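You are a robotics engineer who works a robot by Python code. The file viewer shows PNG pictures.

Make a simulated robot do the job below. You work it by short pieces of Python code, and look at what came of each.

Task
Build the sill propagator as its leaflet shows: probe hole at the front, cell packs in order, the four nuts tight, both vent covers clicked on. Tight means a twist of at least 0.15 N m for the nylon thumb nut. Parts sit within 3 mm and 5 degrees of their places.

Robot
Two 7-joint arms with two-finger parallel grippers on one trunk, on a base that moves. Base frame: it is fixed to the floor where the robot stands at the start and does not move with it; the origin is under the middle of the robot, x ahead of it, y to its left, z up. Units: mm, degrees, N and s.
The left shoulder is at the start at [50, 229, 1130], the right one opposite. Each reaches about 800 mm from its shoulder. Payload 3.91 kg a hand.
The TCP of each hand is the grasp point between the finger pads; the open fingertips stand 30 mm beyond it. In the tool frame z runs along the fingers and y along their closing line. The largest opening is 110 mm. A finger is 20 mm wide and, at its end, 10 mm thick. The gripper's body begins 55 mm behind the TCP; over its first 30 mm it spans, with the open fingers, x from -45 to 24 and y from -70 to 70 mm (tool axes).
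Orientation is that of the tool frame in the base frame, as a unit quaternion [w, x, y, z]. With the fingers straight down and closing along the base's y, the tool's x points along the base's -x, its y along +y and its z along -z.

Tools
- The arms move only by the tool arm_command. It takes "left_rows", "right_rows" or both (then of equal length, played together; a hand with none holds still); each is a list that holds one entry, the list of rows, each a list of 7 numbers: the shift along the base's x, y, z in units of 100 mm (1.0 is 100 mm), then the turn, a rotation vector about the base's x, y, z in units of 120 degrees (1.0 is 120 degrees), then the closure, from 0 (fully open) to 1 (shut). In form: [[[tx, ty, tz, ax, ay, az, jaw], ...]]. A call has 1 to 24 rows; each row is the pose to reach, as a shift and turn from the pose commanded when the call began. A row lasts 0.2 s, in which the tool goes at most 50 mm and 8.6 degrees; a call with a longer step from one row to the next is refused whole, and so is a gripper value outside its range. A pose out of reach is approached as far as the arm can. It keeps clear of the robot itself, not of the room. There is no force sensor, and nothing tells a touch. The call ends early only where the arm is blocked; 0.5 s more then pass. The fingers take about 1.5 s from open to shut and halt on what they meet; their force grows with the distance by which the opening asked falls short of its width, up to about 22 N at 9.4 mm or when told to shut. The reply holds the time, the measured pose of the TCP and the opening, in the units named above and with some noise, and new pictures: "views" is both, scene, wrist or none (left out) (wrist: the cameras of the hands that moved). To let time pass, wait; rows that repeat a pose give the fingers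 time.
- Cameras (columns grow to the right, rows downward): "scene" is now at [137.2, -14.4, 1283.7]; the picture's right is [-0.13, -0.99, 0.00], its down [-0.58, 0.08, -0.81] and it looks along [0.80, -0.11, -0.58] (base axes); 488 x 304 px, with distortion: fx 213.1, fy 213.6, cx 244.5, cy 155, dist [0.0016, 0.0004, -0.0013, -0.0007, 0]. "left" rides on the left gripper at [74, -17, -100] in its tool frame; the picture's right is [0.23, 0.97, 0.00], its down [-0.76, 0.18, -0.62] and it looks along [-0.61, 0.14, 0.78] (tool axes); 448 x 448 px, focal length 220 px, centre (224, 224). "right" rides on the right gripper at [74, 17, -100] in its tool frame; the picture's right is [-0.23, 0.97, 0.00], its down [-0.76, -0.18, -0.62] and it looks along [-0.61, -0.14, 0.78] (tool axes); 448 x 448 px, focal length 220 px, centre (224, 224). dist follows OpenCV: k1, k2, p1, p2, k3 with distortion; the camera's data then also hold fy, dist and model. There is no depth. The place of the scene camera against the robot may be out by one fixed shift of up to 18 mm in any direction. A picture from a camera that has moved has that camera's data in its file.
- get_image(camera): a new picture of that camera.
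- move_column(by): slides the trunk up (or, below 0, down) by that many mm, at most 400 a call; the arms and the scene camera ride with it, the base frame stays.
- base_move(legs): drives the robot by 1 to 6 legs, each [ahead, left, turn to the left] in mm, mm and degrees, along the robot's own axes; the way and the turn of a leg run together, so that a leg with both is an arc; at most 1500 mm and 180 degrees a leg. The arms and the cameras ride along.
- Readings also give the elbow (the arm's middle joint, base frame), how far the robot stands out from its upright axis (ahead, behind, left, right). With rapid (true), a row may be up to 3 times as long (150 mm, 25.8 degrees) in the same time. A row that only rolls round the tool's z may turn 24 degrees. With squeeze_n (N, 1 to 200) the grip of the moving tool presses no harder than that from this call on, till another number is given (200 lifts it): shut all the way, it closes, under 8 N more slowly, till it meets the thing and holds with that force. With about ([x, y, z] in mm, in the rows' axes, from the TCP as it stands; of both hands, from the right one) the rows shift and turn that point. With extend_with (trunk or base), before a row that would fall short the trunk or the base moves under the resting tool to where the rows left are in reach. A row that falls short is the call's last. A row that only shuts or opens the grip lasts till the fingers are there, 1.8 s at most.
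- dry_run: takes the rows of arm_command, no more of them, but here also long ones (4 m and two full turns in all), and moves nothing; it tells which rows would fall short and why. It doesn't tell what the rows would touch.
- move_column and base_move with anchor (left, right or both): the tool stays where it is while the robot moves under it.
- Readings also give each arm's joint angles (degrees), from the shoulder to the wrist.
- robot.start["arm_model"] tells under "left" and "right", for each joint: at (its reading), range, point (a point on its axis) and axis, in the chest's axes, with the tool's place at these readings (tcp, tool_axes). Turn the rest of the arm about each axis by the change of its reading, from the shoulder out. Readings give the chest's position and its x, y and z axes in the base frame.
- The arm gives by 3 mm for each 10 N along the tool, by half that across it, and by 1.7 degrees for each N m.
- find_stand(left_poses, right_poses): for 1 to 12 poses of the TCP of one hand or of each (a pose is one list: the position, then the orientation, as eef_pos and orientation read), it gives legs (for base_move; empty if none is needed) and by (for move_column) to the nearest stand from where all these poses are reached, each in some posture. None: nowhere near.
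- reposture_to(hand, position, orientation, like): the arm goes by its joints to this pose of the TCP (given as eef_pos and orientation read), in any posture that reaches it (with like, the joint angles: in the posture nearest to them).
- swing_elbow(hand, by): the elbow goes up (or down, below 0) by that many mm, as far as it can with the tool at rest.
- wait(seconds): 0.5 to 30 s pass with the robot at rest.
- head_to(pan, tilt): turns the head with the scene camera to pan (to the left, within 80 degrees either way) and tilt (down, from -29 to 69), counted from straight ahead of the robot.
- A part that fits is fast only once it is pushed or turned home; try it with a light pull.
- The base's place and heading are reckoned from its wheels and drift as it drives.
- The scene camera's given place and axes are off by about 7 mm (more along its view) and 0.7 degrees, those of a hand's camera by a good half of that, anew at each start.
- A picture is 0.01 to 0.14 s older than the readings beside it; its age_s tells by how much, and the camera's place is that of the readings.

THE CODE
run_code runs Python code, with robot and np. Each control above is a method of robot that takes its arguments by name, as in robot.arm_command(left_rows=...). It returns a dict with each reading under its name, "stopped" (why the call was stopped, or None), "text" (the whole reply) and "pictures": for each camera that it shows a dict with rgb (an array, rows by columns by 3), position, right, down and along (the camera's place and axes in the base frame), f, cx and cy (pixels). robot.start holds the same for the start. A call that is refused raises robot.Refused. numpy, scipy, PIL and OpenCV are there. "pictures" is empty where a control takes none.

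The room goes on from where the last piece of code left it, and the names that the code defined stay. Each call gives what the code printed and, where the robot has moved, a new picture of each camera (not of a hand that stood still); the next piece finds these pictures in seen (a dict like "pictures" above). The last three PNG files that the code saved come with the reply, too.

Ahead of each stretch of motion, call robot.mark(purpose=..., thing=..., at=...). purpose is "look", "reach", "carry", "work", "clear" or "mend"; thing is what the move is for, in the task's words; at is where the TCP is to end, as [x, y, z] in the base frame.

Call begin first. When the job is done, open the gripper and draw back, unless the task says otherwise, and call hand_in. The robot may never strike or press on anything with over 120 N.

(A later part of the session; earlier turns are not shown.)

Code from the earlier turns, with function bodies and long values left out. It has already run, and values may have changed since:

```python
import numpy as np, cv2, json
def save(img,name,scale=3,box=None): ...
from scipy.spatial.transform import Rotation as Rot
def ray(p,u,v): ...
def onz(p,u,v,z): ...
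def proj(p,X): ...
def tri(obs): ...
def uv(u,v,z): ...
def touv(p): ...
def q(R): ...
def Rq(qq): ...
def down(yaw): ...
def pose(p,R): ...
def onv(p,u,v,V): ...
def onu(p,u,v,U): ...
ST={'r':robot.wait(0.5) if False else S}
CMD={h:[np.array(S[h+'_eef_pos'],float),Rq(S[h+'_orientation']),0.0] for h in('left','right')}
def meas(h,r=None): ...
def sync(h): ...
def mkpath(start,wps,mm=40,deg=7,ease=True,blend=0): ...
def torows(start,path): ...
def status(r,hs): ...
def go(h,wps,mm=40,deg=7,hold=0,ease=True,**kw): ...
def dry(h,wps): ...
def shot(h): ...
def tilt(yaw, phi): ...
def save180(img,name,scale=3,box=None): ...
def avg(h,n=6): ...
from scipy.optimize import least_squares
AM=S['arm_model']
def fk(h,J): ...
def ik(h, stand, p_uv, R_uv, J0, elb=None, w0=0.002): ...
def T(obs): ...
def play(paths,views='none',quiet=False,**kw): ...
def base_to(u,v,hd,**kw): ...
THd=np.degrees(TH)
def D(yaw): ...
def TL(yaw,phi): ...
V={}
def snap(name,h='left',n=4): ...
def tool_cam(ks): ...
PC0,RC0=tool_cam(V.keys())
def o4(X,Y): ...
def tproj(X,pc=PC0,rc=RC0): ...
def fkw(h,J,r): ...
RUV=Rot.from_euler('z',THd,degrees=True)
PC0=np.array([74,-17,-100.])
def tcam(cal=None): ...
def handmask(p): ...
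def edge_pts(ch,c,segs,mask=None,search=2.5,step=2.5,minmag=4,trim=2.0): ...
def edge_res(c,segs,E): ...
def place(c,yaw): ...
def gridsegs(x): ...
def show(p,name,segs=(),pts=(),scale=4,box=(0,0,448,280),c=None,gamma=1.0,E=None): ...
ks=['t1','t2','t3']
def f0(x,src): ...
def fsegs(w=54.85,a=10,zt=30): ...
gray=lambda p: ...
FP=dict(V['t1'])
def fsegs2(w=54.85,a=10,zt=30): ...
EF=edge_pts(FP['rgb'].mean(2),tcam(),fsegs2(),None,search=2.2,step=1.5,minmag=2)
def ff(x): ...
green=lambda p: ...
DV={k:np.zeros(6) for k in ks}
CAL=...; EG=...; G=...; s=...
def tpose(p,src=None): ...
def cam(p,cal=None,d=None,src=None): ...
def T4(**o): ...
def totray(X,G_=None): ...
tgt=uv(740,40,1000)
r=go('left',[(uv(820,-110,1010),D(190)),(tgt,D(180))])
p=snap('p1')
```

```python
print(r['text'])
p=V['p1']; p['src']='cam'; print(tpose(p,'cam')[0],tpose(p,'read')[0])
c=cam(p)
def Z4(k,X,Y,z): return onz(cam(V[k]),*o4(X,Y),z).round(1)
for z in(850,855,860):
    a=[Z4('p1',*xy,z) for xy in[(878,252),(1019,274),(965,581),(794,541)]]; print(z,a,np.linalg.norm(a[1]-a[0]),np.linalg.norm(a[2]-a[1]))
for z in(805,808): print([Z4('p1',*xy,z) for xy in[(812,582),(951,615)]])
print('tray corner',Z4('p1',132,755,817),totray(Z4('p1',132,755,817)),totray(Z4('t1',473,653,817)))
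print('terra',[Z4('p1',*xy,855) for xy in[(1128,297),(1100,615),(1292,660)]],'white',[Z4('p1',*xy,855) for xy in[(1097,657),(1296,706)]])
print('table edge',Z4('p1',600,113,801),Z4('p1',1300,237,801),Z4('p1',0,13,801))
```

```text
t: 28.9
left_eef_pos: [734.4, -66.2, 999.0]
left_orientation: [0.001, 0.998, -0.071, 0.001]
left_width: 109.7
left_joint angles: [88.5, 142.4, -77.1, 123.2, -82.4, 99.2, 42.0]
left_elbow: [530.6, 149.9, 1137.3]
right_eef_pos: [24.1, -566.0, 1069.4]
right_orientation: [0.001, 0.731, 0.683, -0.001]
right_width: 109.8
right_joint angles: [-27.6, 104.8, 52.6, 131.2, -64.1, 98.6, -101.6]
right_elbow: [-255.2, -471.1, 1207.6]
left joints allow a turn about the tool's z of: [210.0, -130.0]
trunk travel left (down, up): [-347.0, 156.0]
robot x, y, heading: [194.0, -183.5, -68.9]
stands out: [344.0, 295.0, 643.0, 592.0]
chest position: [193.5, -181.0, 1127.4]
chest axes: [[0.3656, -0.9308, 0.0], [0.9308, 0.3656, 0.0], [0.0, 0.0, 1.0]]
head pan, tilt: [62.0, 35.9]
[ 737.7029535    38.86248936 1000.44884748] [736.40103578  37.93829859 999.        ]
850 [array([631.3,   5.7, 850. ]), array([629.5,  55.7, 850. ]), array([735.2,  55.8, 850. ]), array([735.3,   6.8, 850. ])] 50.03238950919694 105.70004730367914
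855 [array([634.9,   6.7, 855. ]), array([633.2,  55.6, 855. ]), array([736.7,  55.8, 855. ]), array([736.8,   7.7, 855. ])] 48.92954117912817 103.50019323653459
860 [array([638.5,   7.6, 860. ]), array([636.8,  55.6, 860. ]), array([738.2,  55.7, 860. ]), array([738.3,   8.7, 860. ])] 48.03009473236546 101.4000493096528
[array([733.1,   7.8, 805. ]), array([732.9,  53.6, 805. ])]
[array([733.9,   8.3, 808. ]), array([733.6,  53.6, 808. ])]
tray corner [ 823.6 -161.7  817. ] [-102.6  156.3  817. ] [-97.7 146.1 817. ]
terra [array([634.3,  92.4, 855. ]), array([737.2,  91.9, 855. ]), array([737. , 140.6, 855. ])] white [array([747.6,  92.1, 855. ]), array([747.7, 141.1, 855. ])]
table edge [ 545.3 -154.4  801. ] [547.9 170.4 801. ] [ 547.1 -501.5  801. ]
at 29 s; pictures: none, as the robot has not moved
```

```python
def stand_now():
    r=ST['r']; c=touv(r['chest position']); return (c[0],c[1],r['robot x, y, heading'][2]-THd,c[2])
LO,HI=np.array(AM['left']['range']).T
def ik2(stand,p_uv,yaw,J0,elb,R=None):
    R=R or down(yaw)
    Rb=Rot.from_euler('z',stand[2],degrees=True).as_matrix(); c=np.array([stand[0],stand[1],stand[3]])
    pt=Rb.T@(np.array(p_uv)-c); Rt=Rb.T@R.as_matrix()
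    def f(J):
        p,R,pts=fk('left',J)
        return [*(p-pt),*(200*Rot.from_matrix(R@Rt.T).as_rotvec()),*(0.001*(J-np.array(J0))),0.02*(pts[3][2]+c[2]-elb)]
    lo=LO.copy();hi=HI.copy();lo[6]=-400;hi[6]=400
    s=least_squares(f,np.clip(J0,lo+.1,hi-.1),bounds=(lo+0.05,hi-0.05),max_nfev=60)
    p,R,pts=fk('left',s.x)
    return s.x,np.linalg.norm(s.fun[:6]),(Rb@pts.T).T+c
st=stand_now(); print(st)
for cz in(1127,1200):
  s2=(*st[:3],cz)
  for name,p in [('terra',(686,116,865)),('terraUp',(686,116,960)),('blue',(686,31,865)),('white',(798,116,865)),('yellow',(965,190,865)),('mid',(820,-100,960)),('slot2',(928,-290,875)),('slot4',(929,-395,875))]:
    out=[]
    for J0,el in (([90,120,-90,90,-90,90,0],cz+130),([100,30,90,90,90,90,0],cz+30),([100,30,90,90,-90,-90,0],cz+30)):
        J,e,pts=ik2(s2,p,90,J0,el); out.append(f"{J.round().astype(int).tolist()} e{e:.0f} E{pts[3].round().astype(int).tolist()}")
    print(cz,name,' | '.join(out))
```

```text
(np.float64(217.07270074885636), np.float64(-151.92989366677466), np.float64(-60.800000000000004), np.float64(1127.4))
1127 terra [46, 147, -109, 124, -74, 36, -67] e0 E[513, 167, 1295] | [99, 42, 103, 124, 95, 70, -195] e0 E[741, -162, 1157] | [99, 42, 103, 124, -85, -70, -15] e0 E[741, -162, 1157]
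1127 terraUp [104, 147, -84, 118, -93, 115, -59] e46 E[485, 218, 1070] | [97, 39, 84, 125, 85, 88, -193] e0 E[735, -181, 1157] | [97, 39, 84, 125, -95, -88, -13] e0 E[735, -181, 1157]
1127 blue [55, 142, -101, 133, -91, 48, -41] e0 E[526, 185, 1257] | [97, 24, 107, 133, 99, 71, -187] e0 E[701, -251, 1157] | [97, 24, 107, 133, -81, -71, -7] e0 E[701, -252, 1157]
1127 white [48, 133, -100, 102, -63, 46, -74] e0 E[580, 162, 1257] | [99, 42, 103, 102, 87, 70, -172] e0 E[741, -161, 1157] | [99, 42, 103, 102, -93, -70, 8] e0 E[741, -161, 1157]
1127 yellow [-9, 100, -81, 34, 0, 66, -118] e0 E[715, 60, 1160] | [139, 79, 110, 34, 22, 67, -124] e0 E[726, 37, 1155] | [139, 79, 111, 34, -157, -67, 56] e0 E[726, 37, 1155]
1127 mid [35, 122, -55, 111, -70, 68, -36] e0 E[640, 116, 1257] | [96, 4, 89, 111, 85, 88, -144] e0 E[627, -331, 1157] | [96, 4, 89, 111, -95, -88, 36] e0 E[627, -331, 1157]
1127 slot2 [116, 62, -147, 66, -64, 66, -37] e0 E[747, -79, 1180] | [97, 8, 113, 66, 73, 71, -99] e0 E[643, -318, 1157] | [97, 8, 113, 66, -107, -71, 81] e0 E[643, -318, 1157]
1127 slot4 [103, 42, -147, 43, -45, 68, -42] e0 E[729, -194, 1165] | [98, 12, 129, 43, 53, 70, -75] e0 E[657, -305, 1157] | [98, 12, 129, 43, -127, -70, 105] e0 E[657, -305, 1157]
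1200 terra [47, 133, -119, 118, -84, 23, -57] e0 E[574, 165, 1330] | [102, 50, 116, 118, 101, 55, -199] e0 E[748, -120, 1230] | [102, 50, 116, 118, -79, -55, -19] e0 E[748, -120, 1230]
1200 terraUp [30, 147, -105, 124, -54, 27, -82] e0 E[539, 121, 1412] | [99, 41, 99, 124, 93, 75, -194] e0 E[739, -169, 1230] | [99, 41, 99, 124, -87, -75, -14] e0 E[739, -169, 1230]
1200 blue [36, 126, -105, 127, -104, 25, -23] e0 E[621, 134, 1330] | [99, 33, 123, 127, 108, 56, -193] e0 E[723, -211, 1230] | [99, 33, 123, 127, -72, -56, -13] e0 E[723, -211, 1230]
1200 white [12, 118, -96, 97, -20, 22, -104] e0 E[674, 79, 1326] | [102, 50, 116, 97, 86, 54, -173] e0 E[748, -123, 1230] | [102, 50, 116, 97, -94, -54, 7] e0 E[748, -123, 1230]
1200 yellow [21, 86, -111, 20, 0, 66, -118] e0 E[714, 59, 1158] | [41, 73, 147, 19, 86, 75, -128] e0 E[722, 29, 1130] | [41, 73, 147, 19, -94, -75, 53] e0 E[722, 29, 1130]
1200 mid [21, 119, -57, 110, -71, 52, -35] e0 E[667, 86, 1330] | [96, 6, 104, 110, 89, 74, -145] e0 E[636, -324, 1230] | [96, 6, 104, 110, -91, -74, 35] e0 E[636, -324, 1230]
1200 slot2 [104, 58, -147, 61, -57, 56, -40] e0 E[750, -107, 1224] | [99, 18, 136, 61, 53, 54, -92] e0 E[677, -284, 1230] | [99, 18, 136, 61, -127, -54, 88] e0 E[677, -285, 1230]
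1200 slot4 [91, 38, -147, 35, -39, 63, -46] e0 E[723, -214, 1189] | [91, 19, 147, 35, 37, 62, -68] e0 E[679, -283, 1190] | [91, 19, 147, 35, -143, -62, 112] e0 E[679, -283, 1190]
at 29 s; pictures: none, as the robot has not moved
```

```python
wps=[(uv(800,70,1030),D(180)),(uv(935,150,1030),D(180))]
x=dry('left',wps)
if 'every row' in x['text']:
    robot.mark(purpose="reach",thing="yellow cell pack",at=list(map(float,uv(965,190,880))))
    r=go('left',wps)
    p=snap('y1'); show(p,'l0.png')
```

```text
every row is in reach
left t 31.0 uv [ 931.7  148.6 1028.5] err [-3.3 -1.4 -1.5] rot err [-0.11  0.12  0.08] w 109.7 J [71.9, 116.0, -67.7, 59.0, -86.1, 99.1, 5.2] elbow [ 634.  155. 1170.]
at 31 s; pictures: scene, left, l0.png
```

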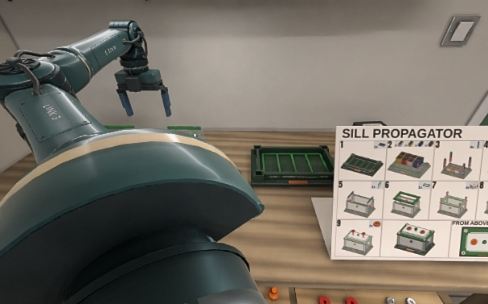

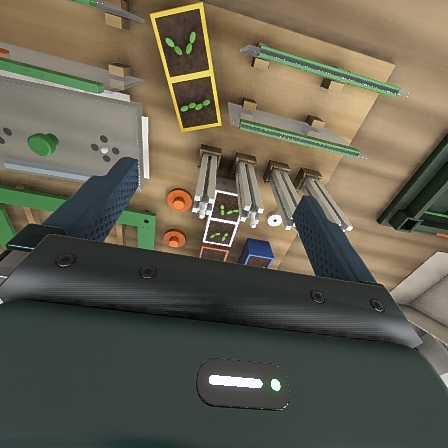

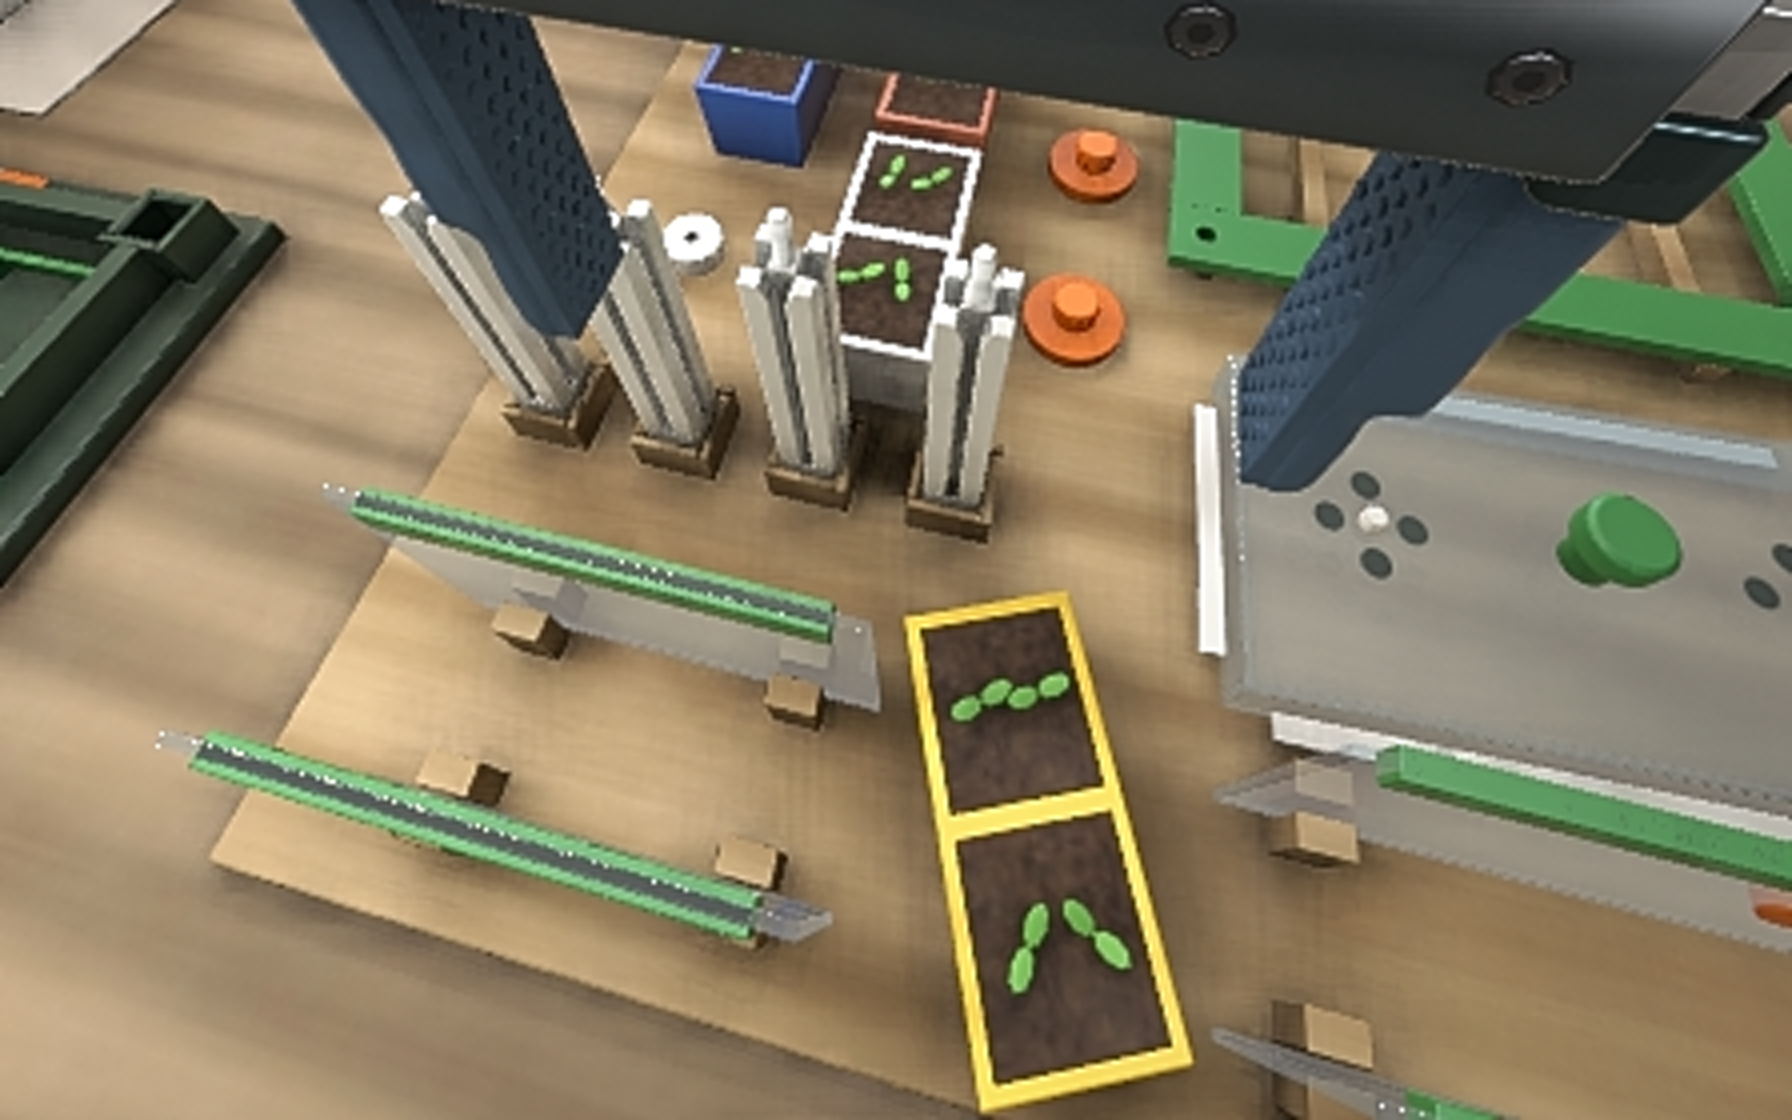

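```python
p=V['y1']; p['src']='cam'; print(tpose(p,'cam')[0],tpose(p,'read')[0])
for n,o in dict(w_fr=dict(p1=(1097,657),y1=(869,132)),w_fl=dict(p1=(1296,706),y1=(983,149)),b_br=dict(p1=(794,541),y1=(696,85)),b_bl=dict(p1=(965,581),y1=(797,99)),b_bbr=dict(p1=(812,582),y1=(716,152)),b_bbl=dict(p1=(951,615),y1=(801,165)),
  nut=dict(p1=(792,808),y1=(691,237)),cov1=dict(p1=(1428,606),y1=(1097,145)),cov2=dict(p1=(1482,997),y1=(1077,294)),hole=dict(p1=(1668,832),y1=(1206,233)),wedge=dict(y1=(40,113),t2=(305,662),t3=(850,147)),
  boardBR=dict(y1=(211,858),t1=(440,222)),hold4=dict(y1=(503,413),t1=(243,283)),sockFL=dict(y1=(155,190),t1=(487,611),t3=(1236,413))).items():
    print(n,T4(**o))
for z in(850,855,858):
    a=[Z4('y1',*xy,z) for xy in[(905,617),(1068,591),(1193,1063),(981,1112)]]; print(z,a,[np.linalg.norm(a[i]-a[i-1]).round(1) for i in range(4)])
def vert(k,top,bot_xy):
    o,d=ray(cam(V[k]),*o4(*top)); t=(np.array(bot_xy)-o[:2])@d[:2]/(d[:2]@d[:2]); return (o+t*d).round(1)
for n,xy in dict(h1=(953,492),h2=(813,460),h3=(683,432),h4=(558,398)).items(): print(n,Z4('y1',*xy,822))
print('stud1',vert('y1',(984,250),Z4('y1',953,487,822)[:2]),'stud2',vert('y1',(779,214),Z4('y1',815,456,822)[:2]))
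print('short1 bot',Z4('y1',881,711,808),vert('y1',(862,622),Z4('y1',881,711,808)[:2]))
print('long1 bot',Z4('y1',1214,797,808),vert('y1',(1345,752),Z4('y1',1214,797,808)[:2]),'long2',Z4('y1',1212,1035,808),'short2',Z4('y1',833,917,808))
```

```text
[ 933.62279526  150.20285164 1028.96908323] [ 931.66307686  148.55450588 1028.5       ]
w_fr (array([746.8,  92.8, 853. ]), [0.5, 0.5])
w_fl (array([746.7, 142.6, 853.5]), [1.0, 1.0])
b_br (array([735.9,   8.2, 853.3]), [0.9, 0.9])
b_bl (array([736.2,  56.6, 855. ]), [0.9, 0.9])
b_bbr (array([732.8,   8.7, 805.6]), [0.9, 0.9])
b_bbl (array([733.4,  53.9, 807.7]), [0.4, 0.4])
nut (array([793.7,  21.5, 816.8]), [0.5, 0.5])
cov1 (array([702.3, 193. , 822.4]), [0.7, 0.7])
cov2 (array([792.9, 191.7, 826.3]), [0.9, 0.9])
hole (array([748.3, 243.4, 826.3]), [0.6, 0.6])
wedge (array([ 784.2, -348.5,  801.8]), [1.4, 1.0, 0.4])
boardBR (array([1004. ,  -30.5,  794.6]), [36.5, 36.5])
hold4 (array([896.3, -11.6, 827.8]), [1.6, 1.6])
sockFL (array([ 841.9, -184.4,  851. ]), [3.7, 4.4, 3.5])
850 [array([936.7, 151.9, 850. ]), array([918.3, 198.5, 850. ]), array([1016.3,  237.7,  850. ]), array([1035.2,  191.5,  850. ])] [np.float64(106.2), np.float64(50.1), np.float64(105.5), np.float64(49.9)]
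855 [array([937.9, 152.1, 855. ]), array([919.9, 198. , 855. ]), array([1016.2,  236.4,  855. ]), array([1034.7,  191. ,  855. ])] [np.float64(104.3), np.float64(49.3), np.float64(103.7), np.float64(49.0)]
858 [array([938.7, 152.3, 858. ]), array([920.8, 197.6, 858. ]), array([1016.1,  235.7,  858. ]), array([1034.4,  190.7,  858. ])] [np.float64(103.1), np.float64(48.7), np.float64(102.6), np.float64(48.6)]
h1 [884.6 158.1 822. ]
h2 [884.2 105.7 822. ]
h3 [884.5  55.1 822. ]
h4 [882.1   3.  822. ]
stud1 [882.7 157.8 964.6] stud2 [881.9 107.5 963.1]
short1 bot [955.9 148.5 808. ] [956.9 146.  917.7]
long1 bot [955.7 253.6 808. ] [956.6 254.1 907.4] long2 [1011.   253.5  808. ] short2 [1009.9  147.4  808. ]
at 31 s; pictures: none, as the robot has not moved
```

```python
pr=shot('right'); save(pr,'r0.png',3,(0,0,448,360))
print(touv(pr['position']))
for (u,v,z) in[(45,168,0),(45,168,400),(0,190,600),(20,240,500),(70,280,500),(330,108,0)]: print((u,v,z),touv(onz(pr,u,v,z)).round())
print('beige',Z4('p1',1250,200,0),Z4('p1',1320,190,300))
x=robot.find_stand(left_poses=[pose(uv(977,194,875),D(112)),pose(uv(929,-395,885),D(90))]); print(x['text'])
```

```text
[ 114.77809611 -483.55170215 1169.2       ]
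(45, 168, 0) [-963. -847.    0.]
(45, 168, 400) [-594. -723.  400.]
(0, 190, 600) [-585. -703.  600.]
(20, 240, 500) [-810. -962.  500.]
(70, 280, 500) [ -761. -1237.   500.]
(330, 108, 0) [ 582. -782.   -0.]
beige [-215.  405.    0.] [ 29.8 391.1 300. ]
legs: None
by: None
at 31 s; pictures: scene, r0.png
```

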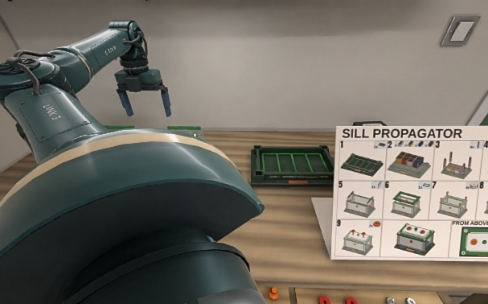

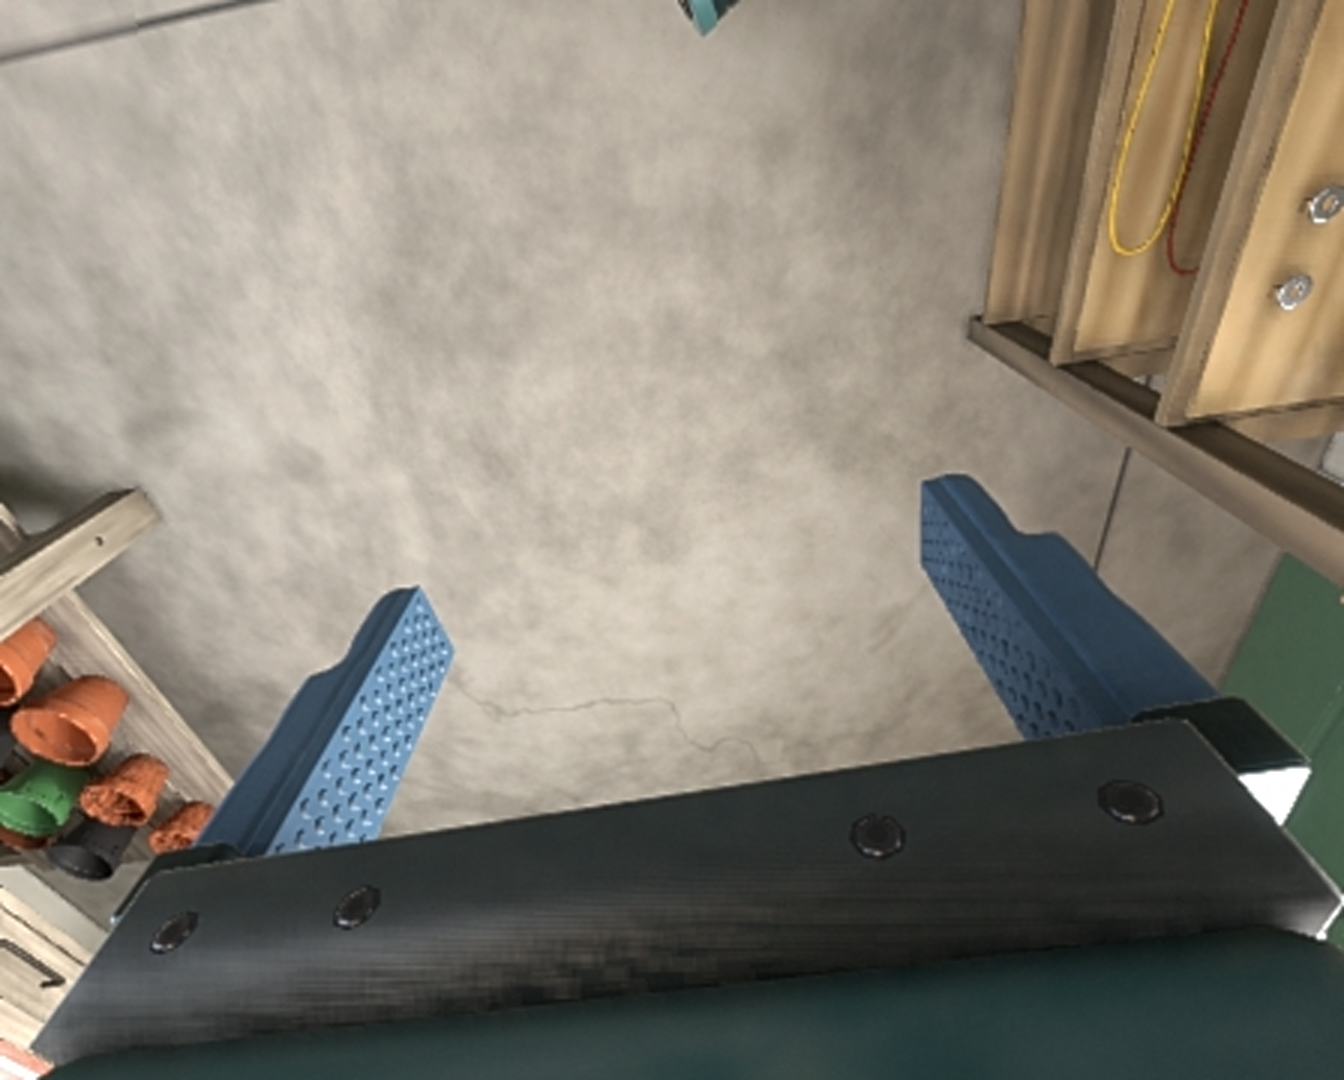

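```python
BIAS=uv(1.1,1.5,1.0)
def sync(h):
    p,R=meas(h); CMD[h][0]=p+(BIAS if h=='left' else 0);CMD[h][1]=R
robot.mark(purpose="reach",thing="yellow cell pack",at=list(map(float,uv(977,194,875))))
r=base_to(230,-85,-72,anchor='left'); print(r['text'])
p=snap('y2'); p['src']='cam'; print(tpose(p,'cam')[0],tpose(p,'read')[0]); show(p,'l0.png')
```

```text
[[0, 0, -11.199999999999989], [-62.208094212280514, 32.91433485326031, 0]]
base uv [232.1 -83.3   0. ] hd -71.7 None
t: 34.8
left_eef_pos: [943.2, 15.9, 1029.4]
left_orientation: [-0.003, 0.998, -0.07, 0.0]
left_width: 109.7
left_joint angles: [79.7, 130.8, -74.4, 70.6, -86.3, 99.6, 12.9]
left_elbow: [660.3, 101.3, 1169.4]
right_eef_pos: [-27.6, -458.8, 1069.8]
right_orientation: [0.0, 0.794, 0.608, 0.0]
right_width: 109.8
right_joint angles: [-27.7, 104.8, 52.5, 131.3, -64.2, 98.6, -101.6]
right_elbow: [-284.8, -309.5, 1204.8]
trunk travel left (down, up): [-348.0, 155.0]
robot x, y, heading: [218.0, -115.2, -79.8]
stands out: [344.0, 295.0, 840.0, 593.0]
chest position: [214.3, -113.4, 1128.3]
chest axes: [[0.1757, -0.9844, -0.0002], [0.9844, 0.1757, 0.0005], [-0.0005, -0.0003, 1.0]]
head pan, tilt: [62.0, 35.9]
[ 933.00839776  150.96836744 1029.5714002 ] [ 931.54998437  148.63941812 1029.4       ]
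at 35 s; pictures: scene, right, l0.png
```

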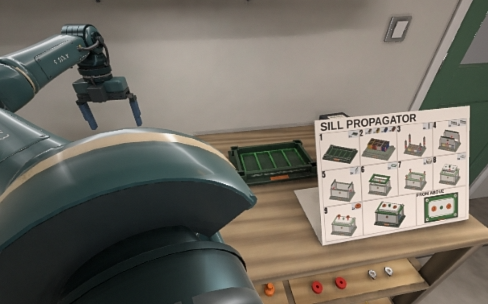

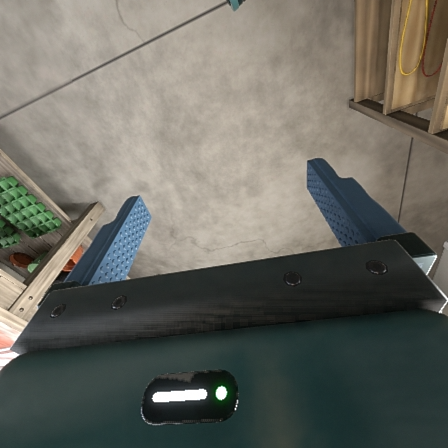

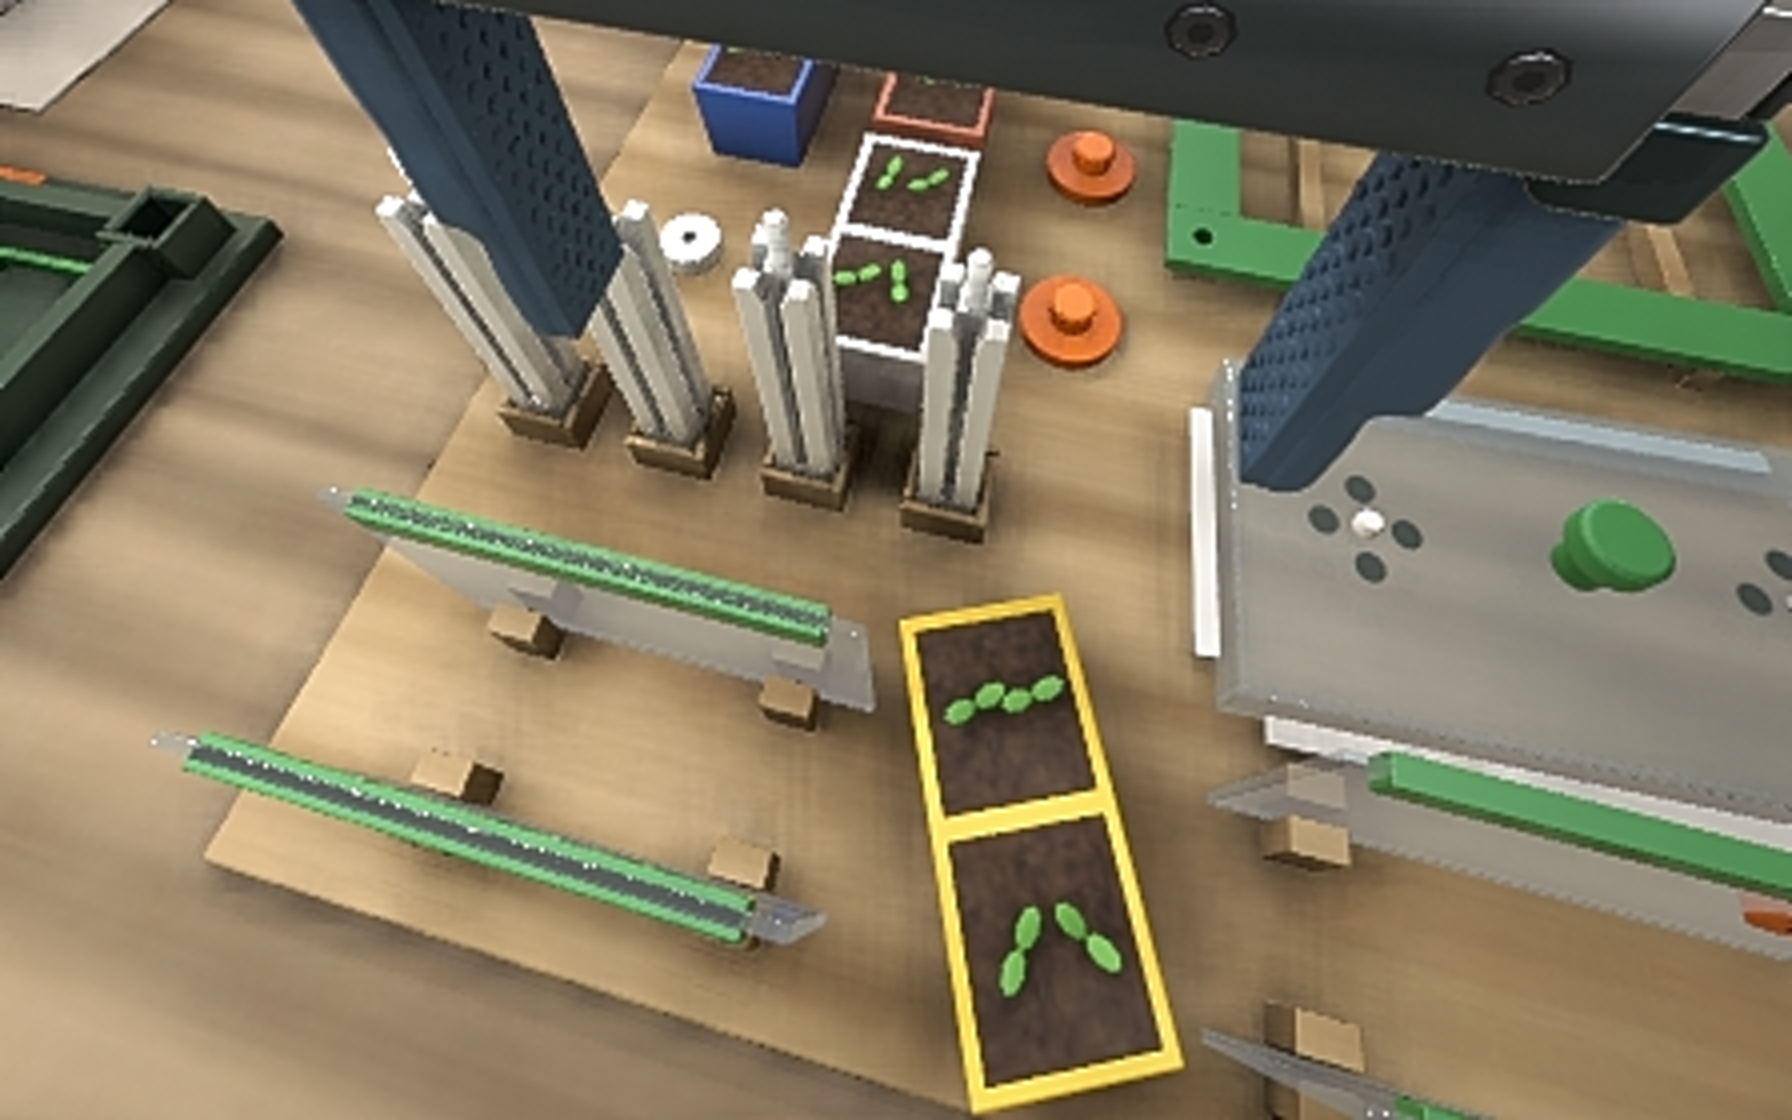

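```python
# freeze older views in the table-fixed frame; DR maps odometry table axes -> table-fixed frame
for k,p in V.items():
    P,R=tpose(p); 
    if p.get('d') is not None: P=P+p['d'][:3]; R=Rot.from_rotvec(np.radians(p['d'][3:]))*R
    p['P']=P;p['Rw']=R;p['d']=None
uv0,touv0=uv,touv
DR=dict(t=np.zeros(3),R=Rot.identity())
def uv(u,v,z): return uv0(*DR['R'].inv().apply(np.array([u,v,z],float)-DR['t']))
def touv(p): return DR['R'].apply(touv0(np.array(p,float)))+DR['t']
def W2B(R): return RUV*DR['R'].inv()*R
def B2W(R): return DR['R']*RUV.inv()*R
def D(yaw): return W2B(down(yaw))
def drift(dt,dyaw,about):
    # world points measured with the old mapping are moved by dyaw about 'about', then by dt
    Rd=Rot.from_euler('z',dyaw,degrees=True); about=np.array([about[0],about[1],0.])
    DR['t']=Rd.apply(DR['t']-about)+about+np.array(dt); DR['R']=Rd*DR['R']
def cam(p,cal=None,d=None):
    cal=CAL if cal is None else cal
    P,R=p['P'],p['Rw']
    if d is not None: P=P+d[:3]; R=Rot.from_rotvec(np.radians(d[3:]))*R
    M=(R*Rot.from_rotvec(np.radians(cal[3:]))*RC0).as_matrix()
    return dict(position=P+R.apply(PC0+cal[:3]),right=M[:,0],down=M[:,1],along=M[:,2],f=220.3,cx=224.,cy=224.)
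def setpose(p):
    Rk=Rot.from_matrix(np.array([p['right'],p['down'],p['along']]).T)*RC0.inv(); Pk=p['position']-Rk.apply(PC0)
    p['P']=touv(0.65*Pk+0.35*(p['tcp']+BIAS)); p['Rw']=B2W(Rk)
def snap(name,h='left',n=4):
    p=avg(h,n); pp,RR=meas(h); p['tcp']=pp; p['R']=RR; p['w']=ST['r'][h+'_width']; p['cmd']=list(CMD[h]); p['J']=ST['r'][h+'_joint angles']; V[name]=p
    setpose(p); p['cw']=touv(CMD[h][0])
    print(name,'pose',p['P'].round(1),'minus cmd',(p['P']-p['cw']).round(1),'rot',np.degrees((p['Rw']*B2W(CMD[h][1]).inv()).as_rotvec()).round(2))
    return p
pts=[((905,617),854),((1068,591),854),((1193,1063),854),((981,1112),854),((211,858),806),((691,237),817),((1206,233),826),((1097,145),823),((1077,294),824),((869,132),854),((983,149),854),((287,237),801),((1373,518),830),((716,152),806),((797,99),854),((40,113),802)]
a=np.array([o4(*q_) for q_,z in pts],np.float32)-.5
g1=cv2.cvtColor(V['y1']['rgb'],cv2.COLOR_RGB2GRAY);g2=cv2.cvtColor(V['y2']['rgb'],cv2.COLOR_RGB2GRAY)
b,stt,er=cv2.calcOpticalFlowPyrLK(g1,g2,a.reshape(-1,1,2),None,winSize=(9,9),maxLevel=1); b=b[:,0]+.5
X=np.array([onz(cam(V['y1']),*o4(*q_),z) for q_,z in pts])
s=least_squares(lambda d:np.r_[(proj(cam(V['y2'],d=d),X)-b).ravel(),d[3:5]/.15*.15],np.zeros(6),loss='soft_l1',f_scale=.2); print(s.x.round(2),np.std(s.fun))
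drift([s.x[0],s.x[1],0],s.x[5],V['y2']['P'])
V['y2']['P']=V['y2']['P']+s.x[:3]; V['y2']['Rw']=Rot.from_rotvec(np.radians(s.x[3:]))*V['y2']['Rw']
def packsegs(c,yaw,a=51.7,b=24.3,t=2.9,F=None):
    F=F or place(c,yaw); S_=[]
    for s_ in(1,-1):
        S_.append((F(-a,s_*b,0),F(a,s_*b,0),F(0,0,0))); S_.append((F(s_*a,-b,0),F(s_*a,b,0),F(0,0,0)))
        for e in(1,-1):
            S_.append((F(e*4,s_*(b-t),0),F(e*(a-t),s_*(b-t),0),F(0,s_*b,0)))
        S_.append((F(s_*(a-t),-b+t,0),F(s_*(a-t),b-t,0),F(s_*a,0,0)))
        S_.append((F(s_*t,-b+t,0),F(s_*t,b-t,0),F(0,0,0)))
    return S_
def fit(ks,segf,x0,chf=gray,searches=(4,2.5,1.5,1.5),prior=None,cams=None,mask=True,minmag=4,step=2.5,trim=2.0):
    x=np.array(x0,float); x0=x.copy(); cams=cams or {k:cam(V[k]) for k in ks}
    for sr in searches:
        E={k:edge_pts(chf(V[k]),cams[k],segf(x),handmask(V[k]) if mask is True else mask,search=sr,minmag=minmag,step=step,trim=trim) for k in ks}
        def f(x):
            sg=segf(x); e=[edge_res(cams[k],sg,E[k]) for k in ks]
            if prior is not None: e.append((x-x0)/np.array(prior)*0.5)
            return np.concatenate(e)
        s=least_squares(f,x,loss='cauchy',f_scale=.3); x=s.x
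    n=sum(len(e) for e in E.values()); print('fit',x.round(2),'n',n,'med',np.median(np.abs(s.fun[:n])).round(3))
    return x,E
x,E=fit(['y2'],lambda x:packsegs([x[0],x[1],854],x[2],x[3],x[4],x[5]),[977,194.4,21.9,51.7,24.3,2.9]); YEL=x
x,E=fit(['p1'],lambda x:packsegs([x[0],x[1],854],x[2],x[3],x[4],x[5]),[685,32,0.5,51.7,24.3,2.9],chf=lambda p:p['rgb'][...,2].astype(float)-p['rgb'][...,0]); BLU=x
x,E=fit(['p1','y1'],lambda x:packsegs([x[0],x[1],x[6]],x[2],x[3],x[4],x[5]),[798,117,0.5,51.7,24.3,2.9,854]); WHI=x
```

```text
[-0.23 -0.05  0.18 -0.09 -0.05 -0.01] 0.10021163464992223
fit [977.31 194.48  21.99  52.17  24.54   3.57] n 268 med 0.084
fit [ 6.8503e+02  3.1510e+01 -1.3000e-01  5.2530e+01  2.4840e+01  4.1800e+00] n 188 med 0.076
fit [ 7.9837e+02  1.1735e+02 -2.1000e-01  5.1940e+01  2.5030e+01  3.8900e+00
  8.5048e+02] n 327 med 0.141
at 35 s; pictures: none, as the robot has not moved
```

```python
def gw(wps,h='left',**kw):
    return go(h,[(uv(*w[0]),D(w[1]) if np.isscalar(w[1]) else W2B(w[1]),w[2] if len(w)>2 else None) for w in wps],**kw)
def dw(wps,h='left'):
    x=dry(h,[(uv(*w[0]),D(w[1]) if np.isscalar(w[1]) else W2B(w[1])) for w in wps]); return 'every row' in x['text']
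def mark(pur,thing,p): robot.mark(purpose=pur,thing=thing,at=[round(float(a),1) for a in uv(*p)])
def rebase(p):
    # take the camera-measured place as the commanded one
    CMD['left'][0]=uv(*p['P'])
rebase(V['y2'])
u_,v_,yw=YEL[0],YEL[1],YEL[2]+90
wps=[((u_,v_,1005),yw),((u_,v_,900),yw)]
if dw(wps+[((u_,v_,872),yw),((u_,v_,1050),yw),((930,-238,1030),90.7),((927,-238,883),90.7)]):
    mark('reach','yellow cell pack',(u_,v_,872))
    r=gw(wps)
    p=snap('y3')
    x,E=fit(['y3'],lambda x:packsegs([x[0],x[1],x[6]],x[2],x[3],x[4],x[5]),[*YEL,854],prior=[5,5,3,.3,.3,1,3])
    show(p,'l0.png',packsegs([x[0],x[1],x[6]],*x[2:6]))
```

```text
every row is in reach
left t 38.0 uv [976.7 191.3 898.5] err [-0.6 -3.2 -1.5] rot err [-0.18  0.14 -0.09] w 109.7 J [93.1, 121.0, -98.5, 47.5, -87.1, 84.9, -69.6] elbow [ 682.  165. 1115.] 
y3 pose [978.4 193.1 899.6] minus cmd [ 1.1 -1.4 -0.4] rot [-0.18  0.23  0.15]
fit [977.63 195.06  21.98  52.16  24.6    3.6  854.67] n 304 med 0.126
at 38 s; pictures: scene, left, l0.png
```

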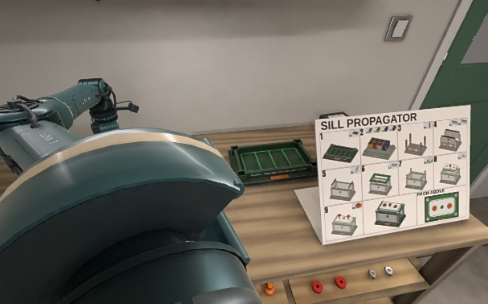

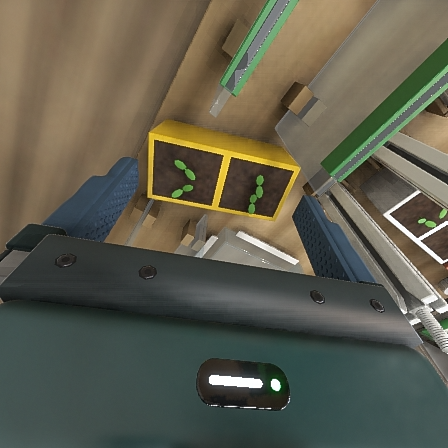

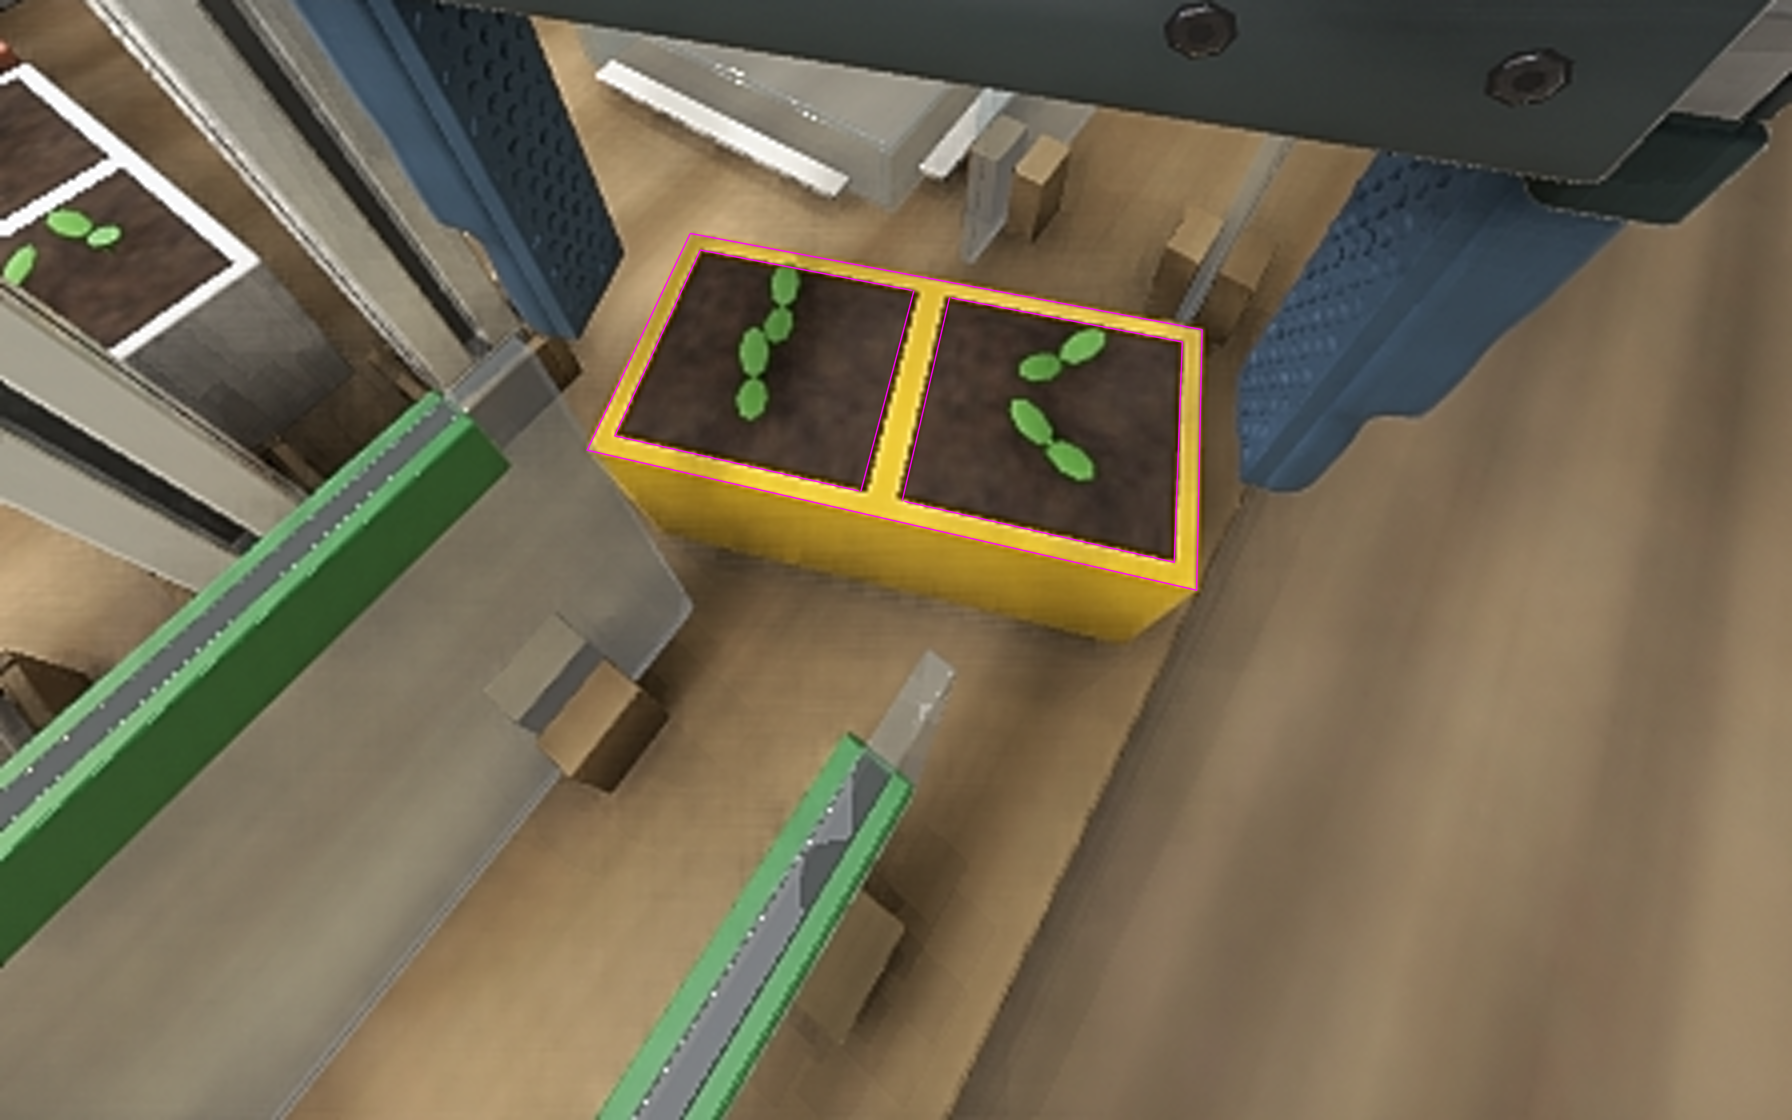

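```python
print('s1 strip',T4(y3=(441,393),y2=(829,606)),T4(y3=(470,416),y2=(824,633)))
print('s2 strip',T4(y3=(851,734),y2=(756,901)),T4(y3=(913,781),y2=(744,943)))
print('s1 glass bot',T4(y3=(692,607),y2=(876,711)),'top',T4(y3=(525,338),y2=(857,625)))
print('long1 bot',T4(y3=(968,262),y2=(1207,800)))
F=place([x[0],x[1],0],x[2]); Rm=Rot.from_euler('z',-x[2],degrees=True)
for xy in[(664,533),(1129,641)]: print(Rm.apply(Z4('y3',*xy,806.5)-[x[0],x[1],0]).round(1))
print('white back',Z4('y3',259,260,854),Z4('y3',348,379,806.5))
show(V['y3'],'l0.png',scale=10,box=(340,170,448,360))
```

```text
s1 strip (array([953.7, 139. , 914.1]), [0.5, 0.5]) (array([959.7, 139.3, 915.5]), [0.1, 0.1])
s2 strip (array([1009.3,  139.3,  911.4]), [0.1, 0.1]) (array([1015.8,  139.4,  913.4]), [0.1, 0.1])
s1 glass bot (array([955. , 148.5, 805.3]), [0.0, 0.0]) top (array([957.5, 147.4, 917.3]), [1.4, 1.4])
long1 bot (array([956.8, 252.7, 811.9]), [0.4, 0.4])
[-49.8 -21.9 806.5]
[ 51.  -21.1 806.5]
white back [851.6 142.8 854. ] [849.  138.9 806.5]
at 38 s; pictures: l0.png
```

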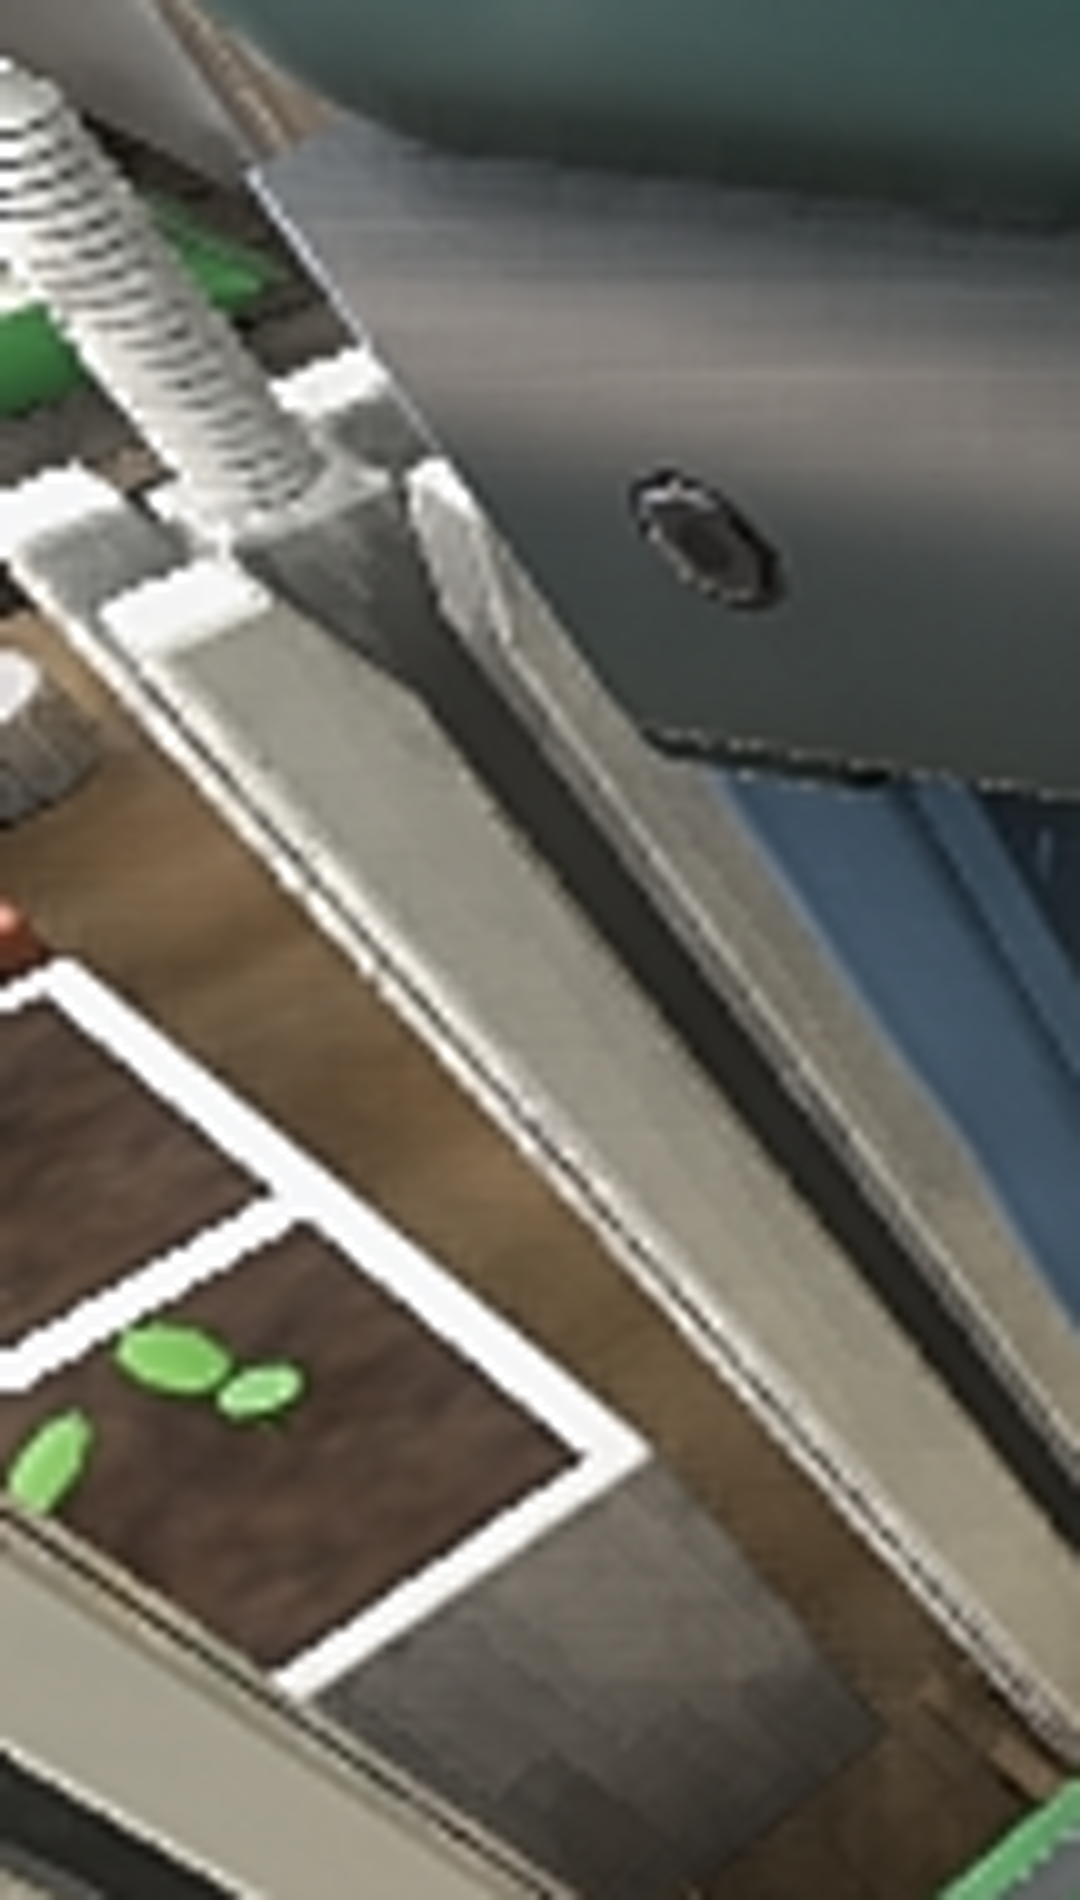

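```python
rebase(V['y3'])
u_,v_,yw=x[0],x[1],x[2]+90
r=gw([((u_,v_,872),yw)],mm=20)
r=gw([((u_,v_,872),yw,1.0)],ease=False)
p=snap('y4'); show(p,'l0.png')
```

```text
left t 38.8 uv [975.7 195.7 871.2] err [-1.9  0.6 -0.8] rot err [-0.18  0.14 -0.08] w 109.7 J [96.8, 120.8, -104.5, 46.1, -86.3, 81.6, -70.7] elbow [ 682.  164. 1102.] 
left t 39.8 uv [975.6 195.6 871.4] err [-2.   0.5 -0.6] rot err [-0.18  0.14 -0.08] w 103.3 J [96.8, 120.8, -104.5, 46.2, -86.3, 81.6, -70.7] elbow [ 685.  159. 1106.] 
y4 pose [976.2 196.8 872.1] minus cmd [-1.4  1.8  0.1] rot [-0.25  0.16  0.01]
at 40 s; pictures: scene, left, l0.png
```

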